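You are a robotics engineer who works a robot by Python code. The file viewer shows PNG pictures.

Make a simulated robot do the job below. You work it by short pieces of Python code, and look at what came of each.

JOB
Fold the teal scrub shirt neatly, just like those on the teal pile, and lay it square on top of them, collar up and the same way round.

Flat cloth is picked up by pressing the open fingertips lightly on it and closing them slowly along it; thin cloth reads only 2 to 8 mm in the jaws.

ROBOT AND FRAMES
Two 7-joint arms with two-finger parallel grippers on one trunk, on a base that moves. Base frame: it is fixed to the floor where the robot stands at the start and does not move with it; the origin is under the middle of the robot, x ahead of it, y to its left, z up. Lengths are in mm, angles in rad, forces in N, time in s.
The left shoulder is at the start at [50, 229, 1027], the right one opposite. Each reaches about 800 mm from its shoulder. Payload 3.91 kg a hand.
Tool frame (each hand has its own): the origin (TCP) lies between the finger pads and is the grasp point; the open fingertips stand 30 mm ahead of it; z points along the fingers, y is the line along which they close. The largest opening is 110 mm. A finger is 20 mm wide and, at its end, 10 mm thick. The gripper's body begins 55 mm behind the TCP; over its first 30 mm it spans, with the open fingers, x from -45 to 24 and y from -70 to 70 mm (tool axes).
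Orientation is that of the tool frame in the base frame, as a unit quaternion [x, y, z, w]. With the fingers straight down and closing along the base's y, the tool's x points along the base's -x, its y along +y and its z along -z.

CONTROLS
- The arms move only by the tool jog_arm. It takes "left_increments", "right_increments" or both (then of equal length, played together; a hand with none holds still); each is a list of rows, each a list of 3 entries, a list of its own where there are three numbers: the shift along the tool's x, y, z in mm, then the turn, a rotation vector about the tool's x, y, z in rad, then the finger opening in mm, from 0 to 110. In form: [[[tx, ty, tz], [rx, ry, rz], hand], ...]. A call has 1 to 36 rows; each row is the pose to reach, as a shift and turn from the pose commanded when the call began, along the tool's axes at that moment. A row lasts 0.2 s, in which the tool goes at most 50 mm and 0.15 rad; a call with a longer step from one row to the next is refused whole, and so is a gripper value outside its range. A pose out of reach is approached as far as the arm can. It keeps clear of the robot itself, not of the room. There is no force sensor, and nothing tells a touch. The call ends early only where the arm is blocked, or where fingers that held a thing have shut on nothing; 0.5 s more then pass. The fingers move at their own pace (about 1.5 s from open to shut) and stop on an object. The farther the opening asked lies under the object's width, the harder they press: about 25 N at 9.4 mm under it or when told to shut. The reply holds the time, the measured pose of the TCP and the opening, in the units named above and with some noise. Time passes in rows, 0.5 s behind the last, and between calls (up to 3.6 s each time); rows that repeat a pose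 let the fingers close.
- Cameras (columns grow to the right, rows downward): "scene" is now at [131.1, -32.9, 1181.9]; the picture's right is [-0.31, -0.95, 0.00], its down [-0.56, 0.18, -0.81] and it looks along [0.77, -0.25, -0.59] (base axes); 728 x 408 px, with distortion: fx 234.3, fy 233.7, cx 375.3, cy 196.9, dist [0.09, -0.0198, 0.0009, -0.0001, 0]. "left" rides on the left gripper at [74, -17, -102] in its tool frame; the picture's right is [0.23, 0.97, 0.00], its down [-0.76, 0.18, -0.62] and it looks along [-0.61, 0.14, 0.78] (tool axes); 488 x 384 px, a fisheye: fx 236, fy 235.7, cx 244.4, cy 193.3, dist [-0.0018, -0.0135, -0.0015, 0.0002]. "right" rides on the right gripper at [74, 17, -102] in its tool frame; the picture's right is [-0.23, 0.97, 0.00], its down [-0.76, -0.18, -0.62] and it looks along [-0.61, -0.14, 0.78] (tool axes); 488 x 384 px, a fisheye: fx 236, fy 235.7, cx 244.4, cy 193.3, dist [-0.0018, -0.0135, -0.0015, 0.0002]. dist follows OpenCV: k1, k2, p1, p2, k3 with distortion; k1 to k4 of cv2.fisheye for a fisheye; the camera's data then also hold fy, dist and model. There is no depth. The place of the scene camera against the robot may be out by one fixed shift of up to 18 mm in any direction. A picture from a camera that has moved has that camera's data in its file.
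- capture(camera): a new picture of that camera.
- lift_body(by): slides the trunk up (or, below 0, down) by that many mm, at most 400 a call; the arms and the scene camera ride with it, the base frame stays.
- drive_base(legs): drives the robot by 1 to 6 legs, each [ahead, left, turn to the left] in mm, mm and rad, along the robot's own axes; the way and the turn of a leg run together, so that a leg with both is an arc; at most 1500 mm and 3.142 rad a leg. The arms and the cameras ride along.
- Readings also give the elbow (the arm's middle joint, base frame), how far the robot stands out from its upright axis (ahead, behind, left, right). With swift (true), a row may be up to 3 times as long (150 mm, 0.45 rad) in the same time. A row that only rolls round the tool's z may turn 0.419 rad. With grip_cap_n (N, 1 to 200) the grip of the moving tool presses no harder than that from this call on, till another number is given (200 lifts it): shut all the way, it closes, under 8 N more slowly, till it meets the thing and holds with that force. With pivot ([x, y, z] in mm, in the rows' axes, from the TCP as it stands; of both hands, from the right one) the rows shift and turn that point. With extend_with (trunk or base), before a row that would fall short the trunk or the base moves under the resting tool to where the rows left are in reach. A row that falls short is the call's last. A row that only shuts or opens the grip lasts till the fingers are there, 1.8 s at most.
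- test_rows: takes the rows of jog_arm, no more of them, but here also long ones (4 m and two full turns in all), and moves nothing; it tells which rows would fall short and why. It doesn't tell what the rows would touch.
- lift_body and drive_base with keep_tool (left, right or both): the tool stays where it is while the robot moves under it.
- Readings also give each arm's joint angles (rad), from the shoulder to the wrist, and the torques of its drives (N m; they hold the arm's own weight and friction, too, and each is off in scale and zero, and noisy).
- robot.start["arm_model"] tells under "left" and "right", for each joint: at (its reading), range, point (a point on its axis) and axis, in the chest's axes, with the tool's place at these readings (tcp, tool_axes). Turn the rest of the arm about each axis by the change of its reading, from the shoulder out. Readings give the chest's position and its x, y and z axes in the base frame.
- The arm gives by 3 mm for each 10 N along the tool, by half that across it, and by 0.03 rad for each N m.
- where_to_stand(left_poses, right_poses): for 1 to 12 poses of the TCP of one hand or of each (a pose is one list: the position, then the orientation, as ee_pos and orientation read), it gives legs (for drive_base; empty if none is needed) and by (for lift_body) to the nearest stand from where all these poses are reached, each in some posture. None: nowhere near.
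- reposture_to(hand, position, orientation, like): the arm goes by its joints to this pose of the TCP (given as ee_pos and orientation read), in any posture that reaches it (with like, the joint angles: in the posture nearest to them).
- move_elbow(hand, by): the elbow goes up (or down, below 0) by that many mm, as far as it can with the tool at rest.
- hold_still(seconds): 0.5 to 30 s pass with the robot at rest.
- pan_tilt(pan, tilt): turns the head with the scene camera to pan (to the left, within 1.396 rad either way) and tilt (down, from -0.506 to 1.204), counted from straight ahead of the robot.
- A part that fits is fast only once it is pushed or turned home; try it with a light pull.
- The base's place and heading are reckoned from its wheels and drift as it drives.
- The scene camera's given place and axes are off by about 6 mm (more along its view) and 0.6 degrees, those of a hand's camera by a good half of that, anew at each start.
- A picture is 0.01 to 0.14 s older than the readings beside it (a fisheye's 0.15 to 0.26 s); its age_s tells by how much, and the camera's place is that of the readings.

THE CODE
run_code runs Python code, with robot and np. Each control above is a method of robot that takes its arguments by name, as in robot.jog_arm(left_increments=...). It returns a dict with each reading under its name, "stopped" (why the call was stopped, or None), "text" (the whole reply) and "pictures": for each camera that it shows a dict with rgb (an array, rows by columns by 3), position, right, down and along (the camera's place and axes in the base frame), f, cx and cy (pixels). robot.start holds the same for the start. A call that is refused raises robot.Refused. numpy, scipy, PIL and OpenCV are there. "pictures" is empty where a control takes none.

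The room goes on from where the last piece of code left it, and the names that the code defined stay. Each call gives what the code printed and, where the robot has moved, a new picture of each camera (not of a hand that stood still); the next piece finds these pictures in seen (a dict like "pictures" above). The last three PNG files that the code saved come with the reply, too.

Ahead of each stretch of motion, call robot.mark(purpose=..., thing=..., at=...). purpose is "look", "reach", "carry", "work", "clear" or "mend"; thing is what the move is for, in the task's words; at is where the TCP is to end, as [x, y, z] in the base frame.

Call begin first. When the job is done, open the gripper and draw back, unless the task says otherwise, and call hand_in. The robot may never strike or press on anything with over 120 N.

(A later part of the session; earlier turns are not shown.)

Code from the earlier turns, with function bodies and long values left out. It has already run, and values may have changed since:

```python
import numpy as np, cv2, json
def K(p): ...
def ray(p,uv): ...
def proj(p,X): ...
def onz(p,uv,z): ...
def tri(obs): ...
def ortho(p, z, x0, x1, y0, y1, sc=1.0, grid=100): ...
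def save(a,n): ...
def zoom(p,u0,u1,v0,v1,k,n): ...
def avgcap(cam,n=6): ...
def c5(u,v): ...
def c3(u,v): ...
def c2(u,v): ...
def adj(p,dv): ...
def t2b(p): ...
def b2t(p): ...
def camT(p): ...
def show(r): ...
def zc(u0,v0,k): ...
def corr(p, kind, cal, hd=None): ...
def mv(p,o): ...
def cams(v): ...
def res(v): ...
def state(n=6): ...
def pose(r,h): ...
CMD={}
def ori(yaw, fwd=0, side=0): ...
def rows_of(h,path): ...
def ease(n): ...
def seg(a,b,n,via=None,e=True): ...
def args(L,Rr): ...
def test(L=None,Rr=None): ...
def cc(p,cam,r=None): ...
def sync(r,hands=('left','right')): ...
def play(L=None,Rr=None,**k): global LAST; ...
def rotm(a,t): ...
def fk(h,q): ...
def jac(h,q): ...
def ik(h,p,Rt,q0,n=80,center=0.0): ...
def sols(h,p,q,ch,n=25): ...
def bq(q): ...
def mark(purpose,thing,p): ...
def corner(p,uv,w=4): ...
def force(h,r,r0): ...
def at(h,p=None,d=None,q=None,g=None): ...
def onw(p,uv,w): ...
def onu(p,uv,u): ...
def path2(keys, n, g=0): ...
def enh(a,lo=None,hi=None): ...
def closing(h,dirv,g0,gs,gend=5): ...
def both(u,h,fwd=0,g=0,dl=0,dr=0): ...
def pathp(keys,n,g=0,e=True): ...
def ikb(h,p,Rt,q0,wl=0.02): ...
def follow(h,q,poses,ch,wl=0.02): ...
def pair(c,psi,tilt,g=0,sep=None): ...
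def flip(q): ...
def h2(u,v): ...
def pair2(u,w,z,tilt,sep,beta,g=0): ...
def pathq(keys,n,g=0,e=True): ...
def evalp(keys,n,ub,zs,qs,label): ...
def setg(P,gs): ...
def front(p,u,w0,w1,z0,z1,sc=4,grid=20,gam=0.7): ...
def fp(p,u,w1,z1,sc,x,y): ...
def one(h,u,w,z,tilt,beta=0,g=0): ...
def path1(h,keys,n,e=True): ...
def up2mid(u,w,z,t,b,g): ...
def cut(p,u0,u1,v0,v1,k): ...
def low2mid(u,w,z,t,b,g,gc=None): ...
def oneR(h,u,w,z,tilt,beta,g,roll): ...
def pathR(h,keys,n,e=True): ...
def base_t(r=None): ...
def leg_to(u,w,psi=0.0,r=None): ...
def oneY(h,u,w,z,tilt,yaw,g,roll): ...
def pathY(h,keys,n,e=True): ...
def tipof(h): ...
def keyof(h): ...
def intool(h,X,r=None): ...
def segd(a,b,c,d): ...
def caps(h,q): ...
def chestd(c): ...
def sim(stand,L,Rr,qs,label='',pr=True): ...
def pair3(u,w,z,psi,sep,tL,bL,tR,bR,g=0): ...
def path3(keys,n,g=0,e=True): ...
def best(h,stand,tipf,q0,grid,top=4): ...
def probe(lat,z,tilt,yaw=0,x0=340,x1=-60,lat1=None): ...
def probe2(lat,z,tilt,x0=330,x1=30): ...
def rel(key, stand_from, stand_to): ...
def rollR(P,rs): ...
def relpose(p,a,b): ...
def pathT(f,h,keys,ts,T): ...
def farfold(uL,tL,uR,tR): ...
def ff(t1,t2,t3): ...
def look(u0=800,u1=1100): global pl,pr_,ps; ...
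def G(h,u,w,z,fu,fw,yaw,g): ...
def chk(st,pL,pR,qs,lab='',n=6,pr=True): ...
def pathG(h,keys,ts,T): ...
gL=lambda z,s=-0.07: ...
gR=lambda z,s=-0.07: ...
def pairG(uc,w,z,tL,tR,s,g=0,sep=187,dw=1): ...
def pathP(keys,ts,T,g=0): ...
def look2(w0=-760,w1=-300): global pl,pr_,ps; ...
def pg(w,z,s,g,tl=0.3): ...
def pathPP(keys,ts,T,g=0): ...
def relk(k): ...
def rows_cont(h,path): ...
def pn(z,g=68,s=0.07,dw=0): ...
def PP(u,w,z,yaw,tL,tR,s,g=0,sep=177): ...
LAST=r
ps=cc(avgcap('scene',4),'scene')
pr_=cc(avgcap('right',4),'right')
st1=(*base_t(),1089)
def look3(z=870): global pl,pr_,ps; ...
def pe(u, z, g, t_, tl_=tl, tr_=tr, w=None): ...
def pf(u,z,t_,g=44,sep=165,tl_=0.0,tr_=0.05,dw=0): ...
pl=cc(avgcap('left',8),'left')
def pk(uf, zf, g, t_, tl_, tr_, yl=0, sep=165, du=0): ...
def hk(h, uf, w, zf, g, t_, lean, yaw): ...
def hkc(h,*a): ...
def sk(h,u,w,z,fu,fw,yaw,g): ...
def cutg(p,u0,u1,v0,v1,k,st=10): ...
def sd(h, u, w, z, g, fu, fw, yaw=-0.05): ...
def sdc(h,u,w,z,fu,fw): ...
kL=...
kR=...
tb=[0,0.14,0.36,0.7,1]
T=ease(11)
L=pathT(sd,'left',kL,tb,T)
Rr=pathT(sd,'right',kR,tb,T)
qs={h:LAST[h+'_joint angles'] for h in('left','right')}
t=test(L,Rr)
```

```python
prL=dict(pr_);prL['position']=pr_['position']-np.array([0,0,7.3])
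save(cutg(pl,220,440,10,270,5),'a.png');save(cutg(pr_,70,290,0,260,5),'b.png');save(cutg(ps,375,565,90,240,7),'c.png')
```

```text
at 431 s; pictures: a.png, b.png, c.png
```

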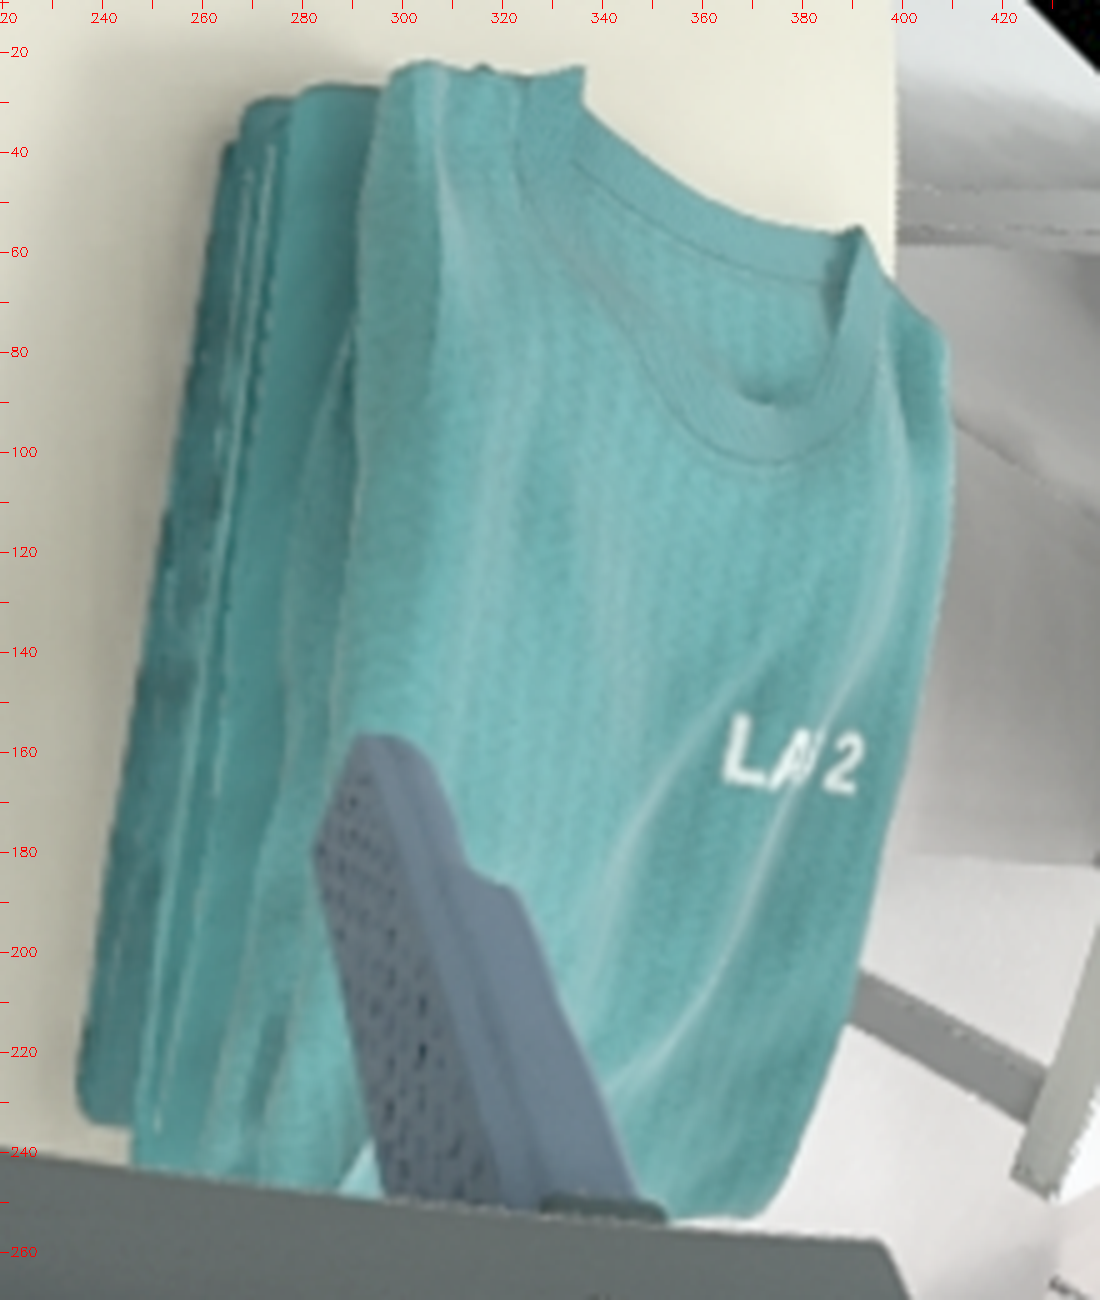

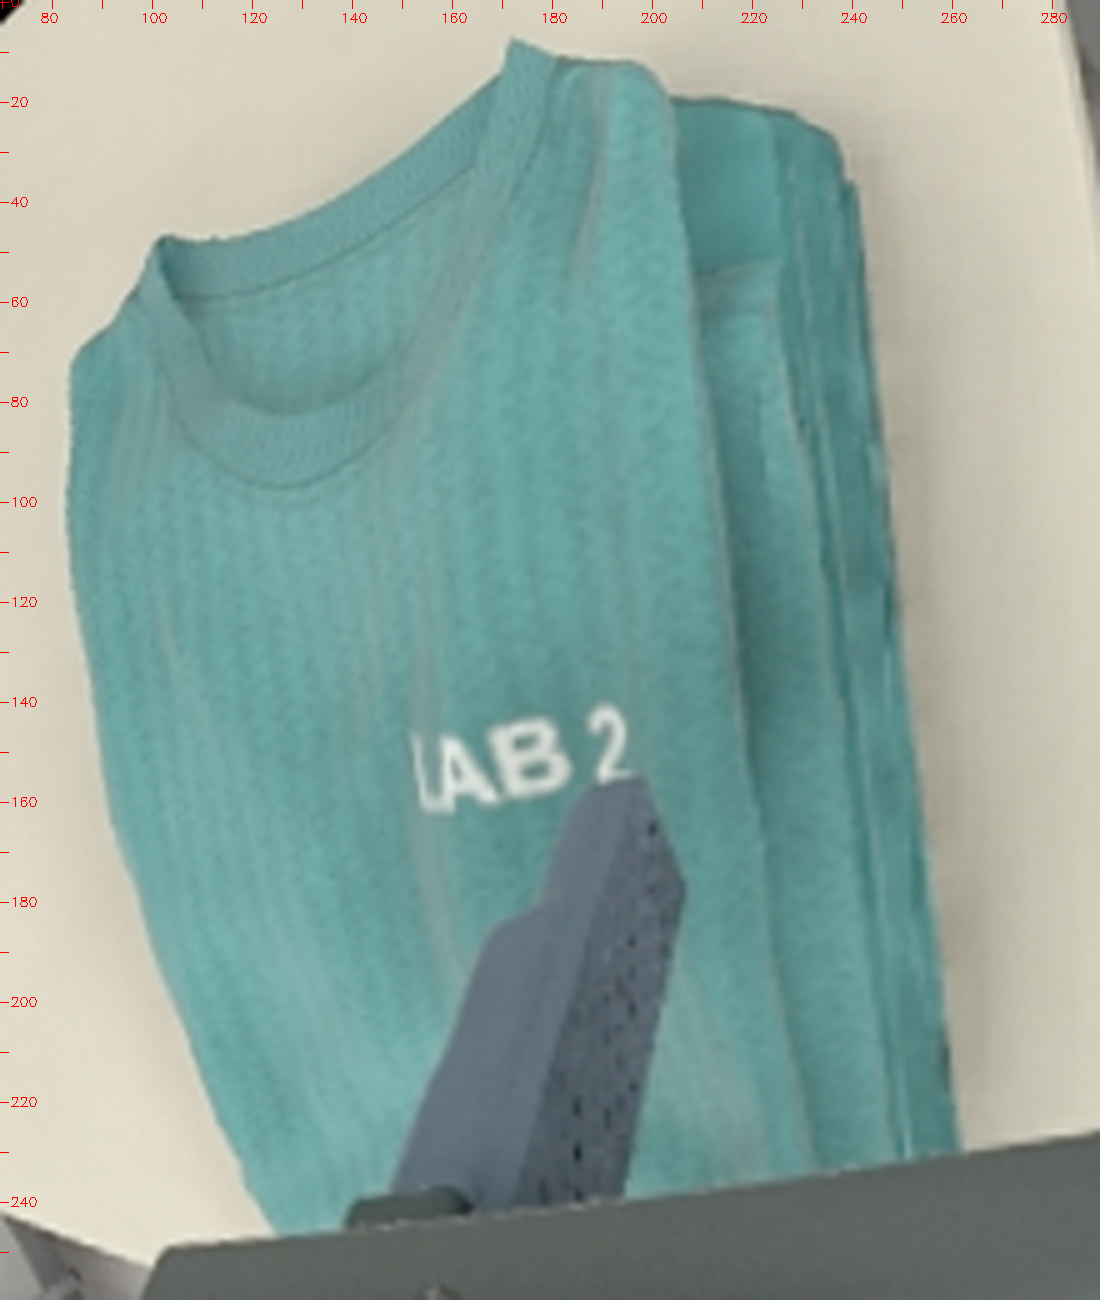

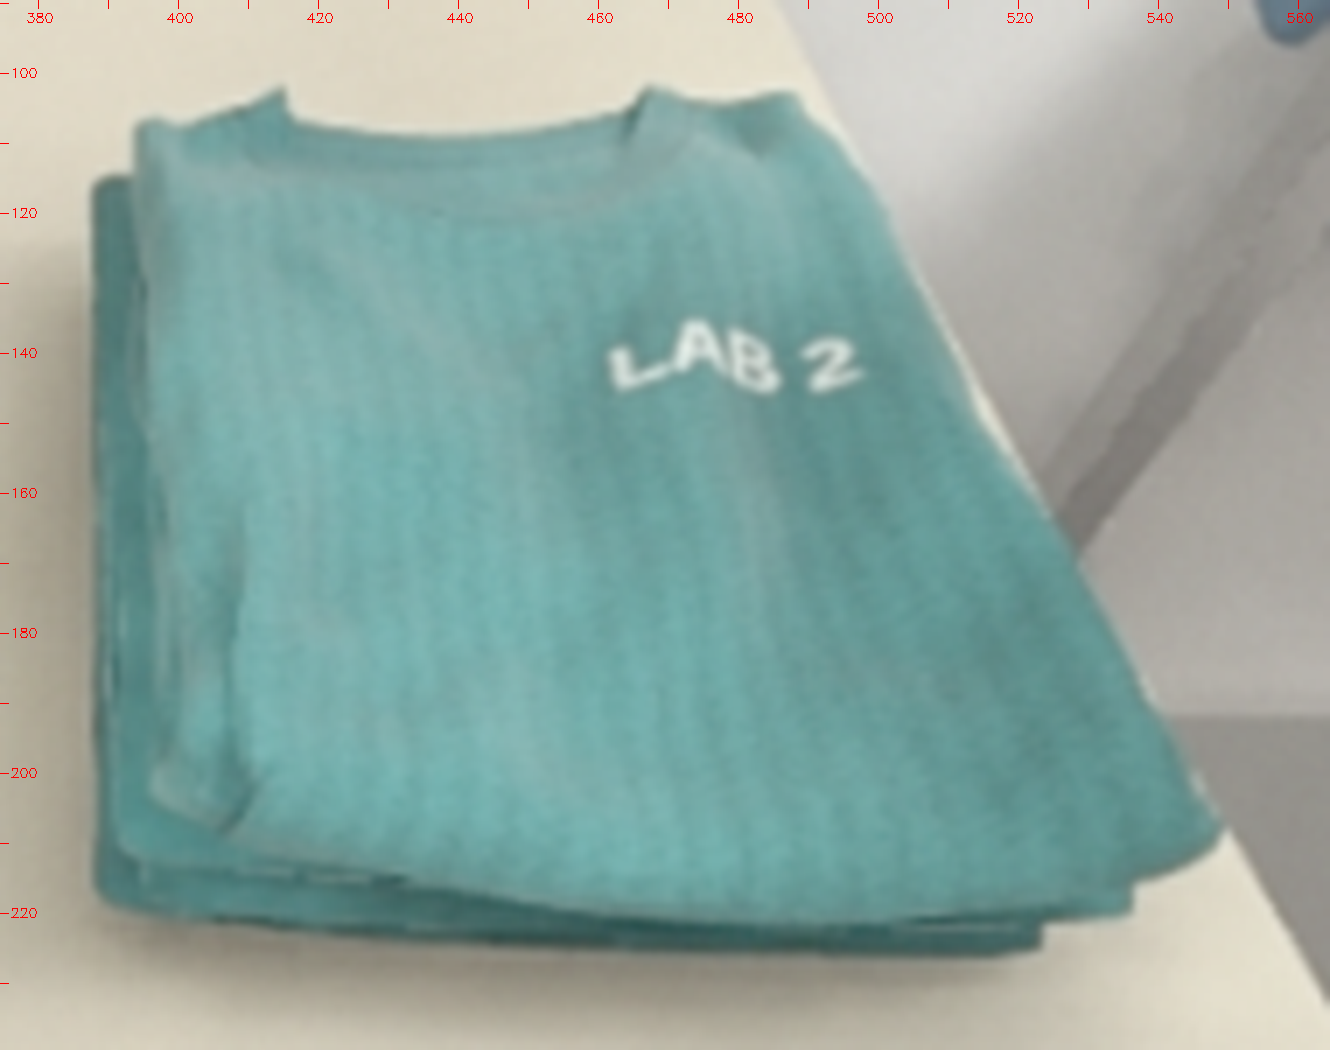

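```python
P={'neckL':((336,22.7),(102,46.5),(415,102)),'neckR':((391.5,54.6),(172,7.3),(467.5,101.7)),'shL':((299,23),(84,71),(394.5,107)),'shR':((408,76),(200,14),(488,103)),
'V':((372,102.5),(127,97),(448,121.5)),'L foot':((365.5,166),(155,161),(463,145)),'2 foot':((390,167.5),(196,154),(497.5,143)),'foldR':((372,252),None,(549,208))}
for k,v in P.items():
    obs=[(c,np.array(x,float)) for c,x in zip((pl,prL,ps),v) if x is not None]
    X,e=tri(obs);print(k,X.round(1),e)
print('fold L',onz(ps,(397,203),868).round(),'fold mid',onz(ps,(480,221.5),872).round(),'pile near L',onz(ps,(392,211),850).round(),'pile near R',onz(ps,(536,216),850).round())
print('bottom half L edge',onz(pl,(276,130),864).round(),onz(pl,(263,225),864).round(),'R edge',onz(prL,(225,53),866).round(),onz(prL,(248,220),866).round())
print('pile L edge',onz(pl,(278,35),850).round(),onz(pl,(251,230),850).round(),'R edge',onz(prL,(224,25),850).round(),onz(prL,(251,225),850).round())
```

```text
neckL [1006.3 -918.8  871.5] [array([ 0.6, -3. ]), array([1.9, 2.6]), array([ 0.3, -0.6])]
neckR [ 1003.5 -1059.    866.9] [array([ 1. , -1.9]), array([1.9, 2.9]), array([-0.1, -0.4])]
shL [ 985.4 -860.2  872.4] [array([ 1.7, -4.2]), array([2.6, 3. ]), array([-0.3, -0.8])]
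shR [  974.  -1099.8   877.8] [array([ 0.4, -0.9]), array([0.7, 1.5]), array([-0. , -0.1])]
V [ 900.2 -979.2  888.6] [array([-1.3, -2.2]), array([4., 4.]), array([-0., -3.])]
L foot [ 807.5 -992.   886. ] [array([-0.1, -3.4]), array([0.1, 3.6]), array([ 0.3, -0. ])]
2 foot [  807.7 -1062.4   887.3] [array([ 0.5, -3.5]), array([0.9, 5.3]), array([-0.4,  0. ])]
foldR [  632.4 -1079.6   894.3] [array([ 0.8, -0. ]), array([-0.9,  0.6])]
fold L [[ 673. -838.  868.]] fold mid [[ 625. -976.  872.]] pile near L [[ 667. -829.  850.]] pile near R [[  646. -1090.   850.]]
bottom half L edge [[ 840. -844.  864.]] [[ 713. -841.  864.]] R edge [[  922. -1114.   866.]] [[  715. -1102.   866.]]
pile L edge [[ 963. -843.  850.]] [[ 699. -831.  850.]] R edge [[  963. -1113.   850.]] [[  697. -1097.   850.]]
at 431 s; pictures: none, as the robot has not moved
```

```python
aL=G('left',680,-640,1000,0.25,-0.1,-0.05,70);aR=G('right',670,-1160,1000,0.25,0.2,-0.05,70)
L=seg(CMD['left'],aL,7);Rr=seg(CMD['right'],aR,7)
qs={h:LAST[h+'_joint angles'] for h in('left','right')};o=sim(st1,L,Rr,qs);t=test(L,Rr)
if 'every row' in t['text']:
    mark('clear','teal scrub shirt',aL[0])
    r=play(L,Rr)
    look3(875)
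    save(np.hstack([cut(pl,128,488,0,280,2),cut(pr_,0,360,0,280,2)]),'c.png')
```

```text
err 0 mg (np.float64(0.28), 'l', 4, 6) q4min 1.48 arms 301 chest 134 zmin 1020 [2.2, 0.9, -1.7, 2.2, -1.3, 1.4, 1.3] [2.0, 1.5, -1.6, 2.0, -1.3, 1.6, 0.5]
every row is in reach
stopped None t 432.7 base [185.5, -804.6, -0.187] chest [188.1, -806.8, 1089.3] out [440.0, 300.0, 520.0, 600.0]
left [ 672.9 -635.8 1029.6] z [ 0.24 -0.11 -0.96] y [-0.07 -0.99  0.1 ] w 70.2 q [ 2.41  0.83 -2.03  2.24 -1.23  1.24  1.27] el [ 525. -334. 1249.]
right [  662.1 -1165.9  1035.9] z [ 0.25  0.18 -0.95] y [-0.   -0.98 -0.19] w 71.0 q [ 1.78  1.53 -1.35  2.02 -1.32  1.64  0.52] el [  360. -1312.  1100.]
at 433 s; pictures: scene, right, left, a.png, b.png, c.png
```

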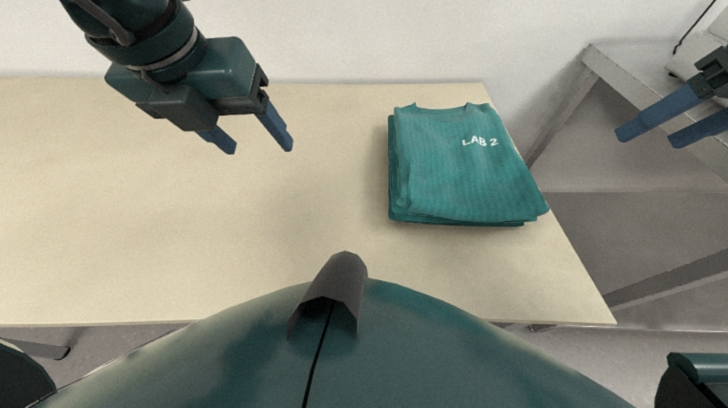

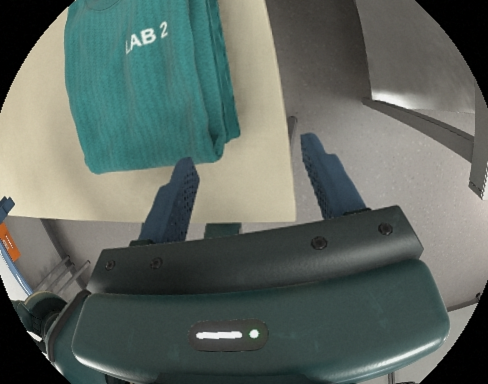

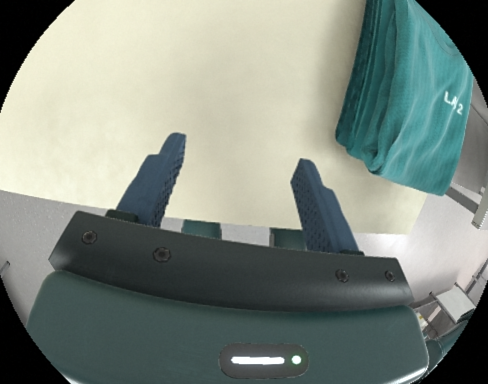

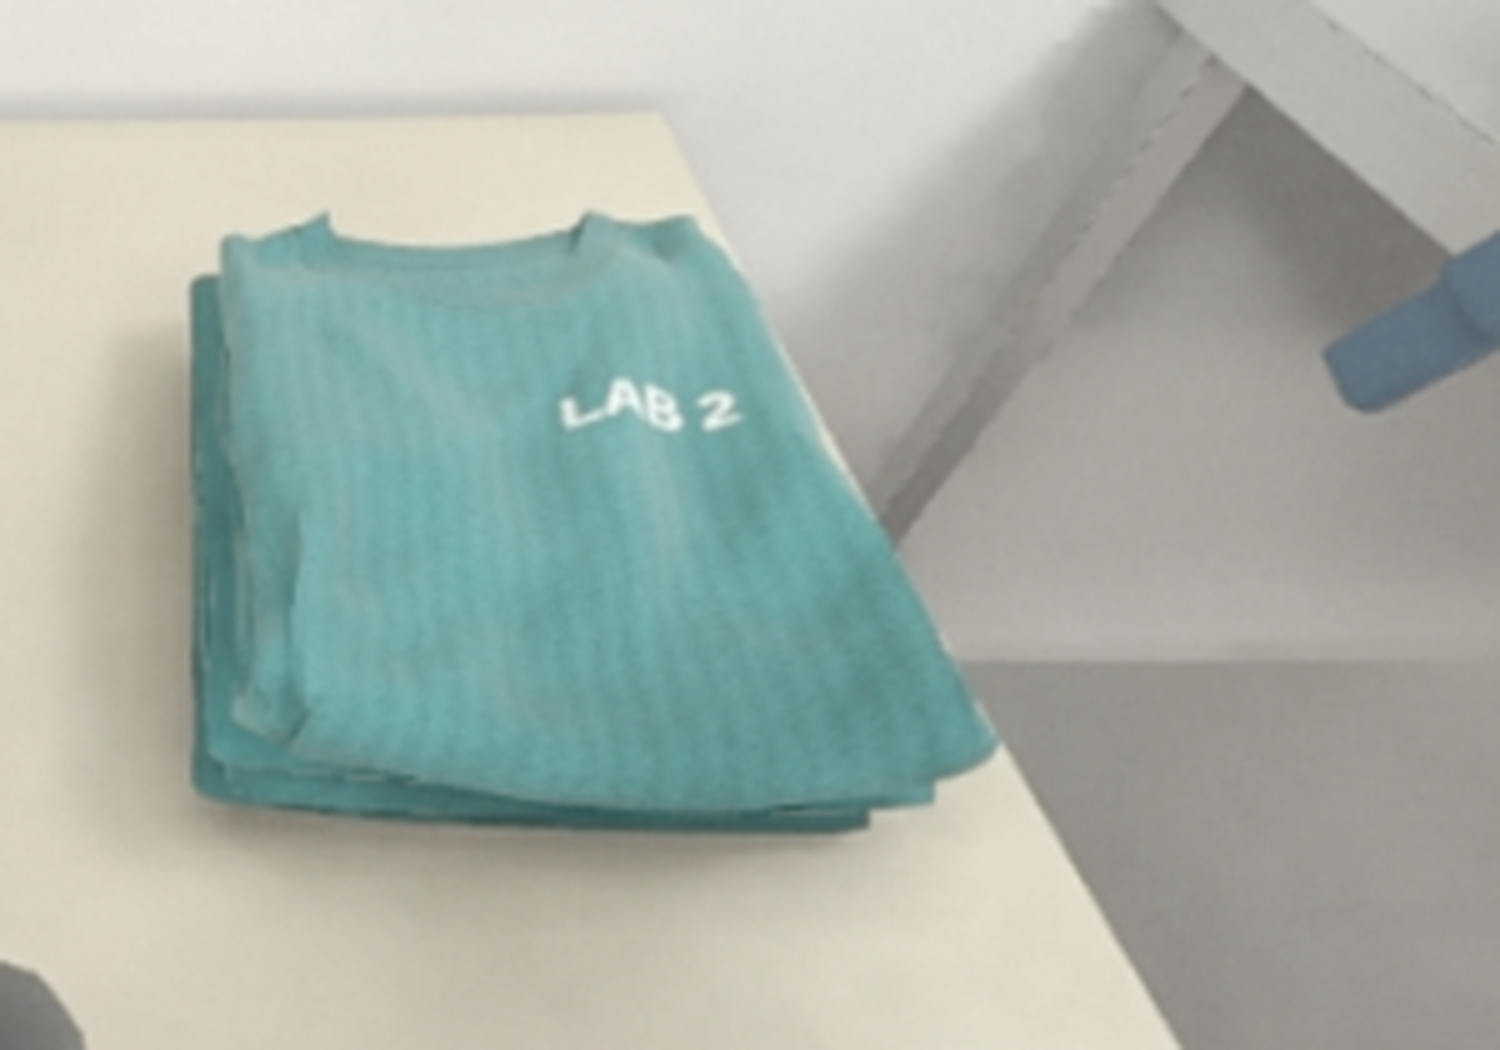

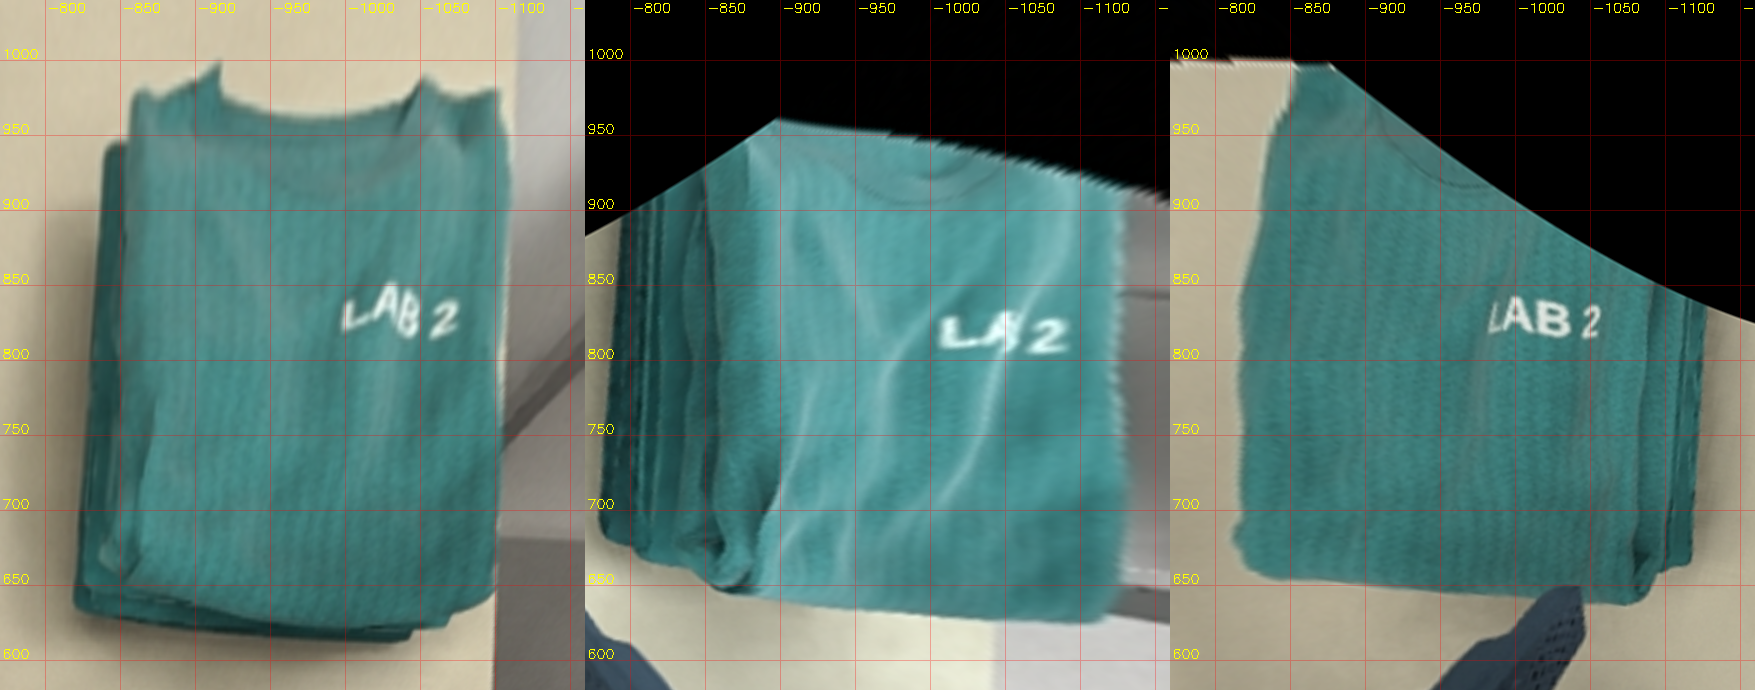

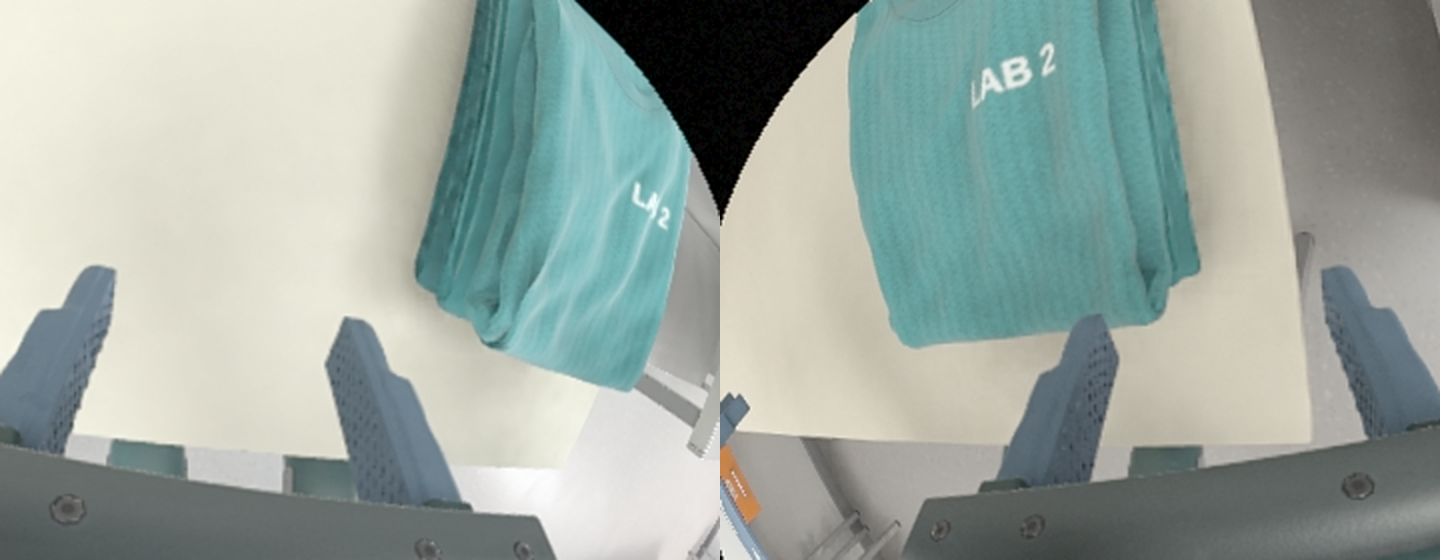

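Request:
hand_in()

```text
Handed in.
```

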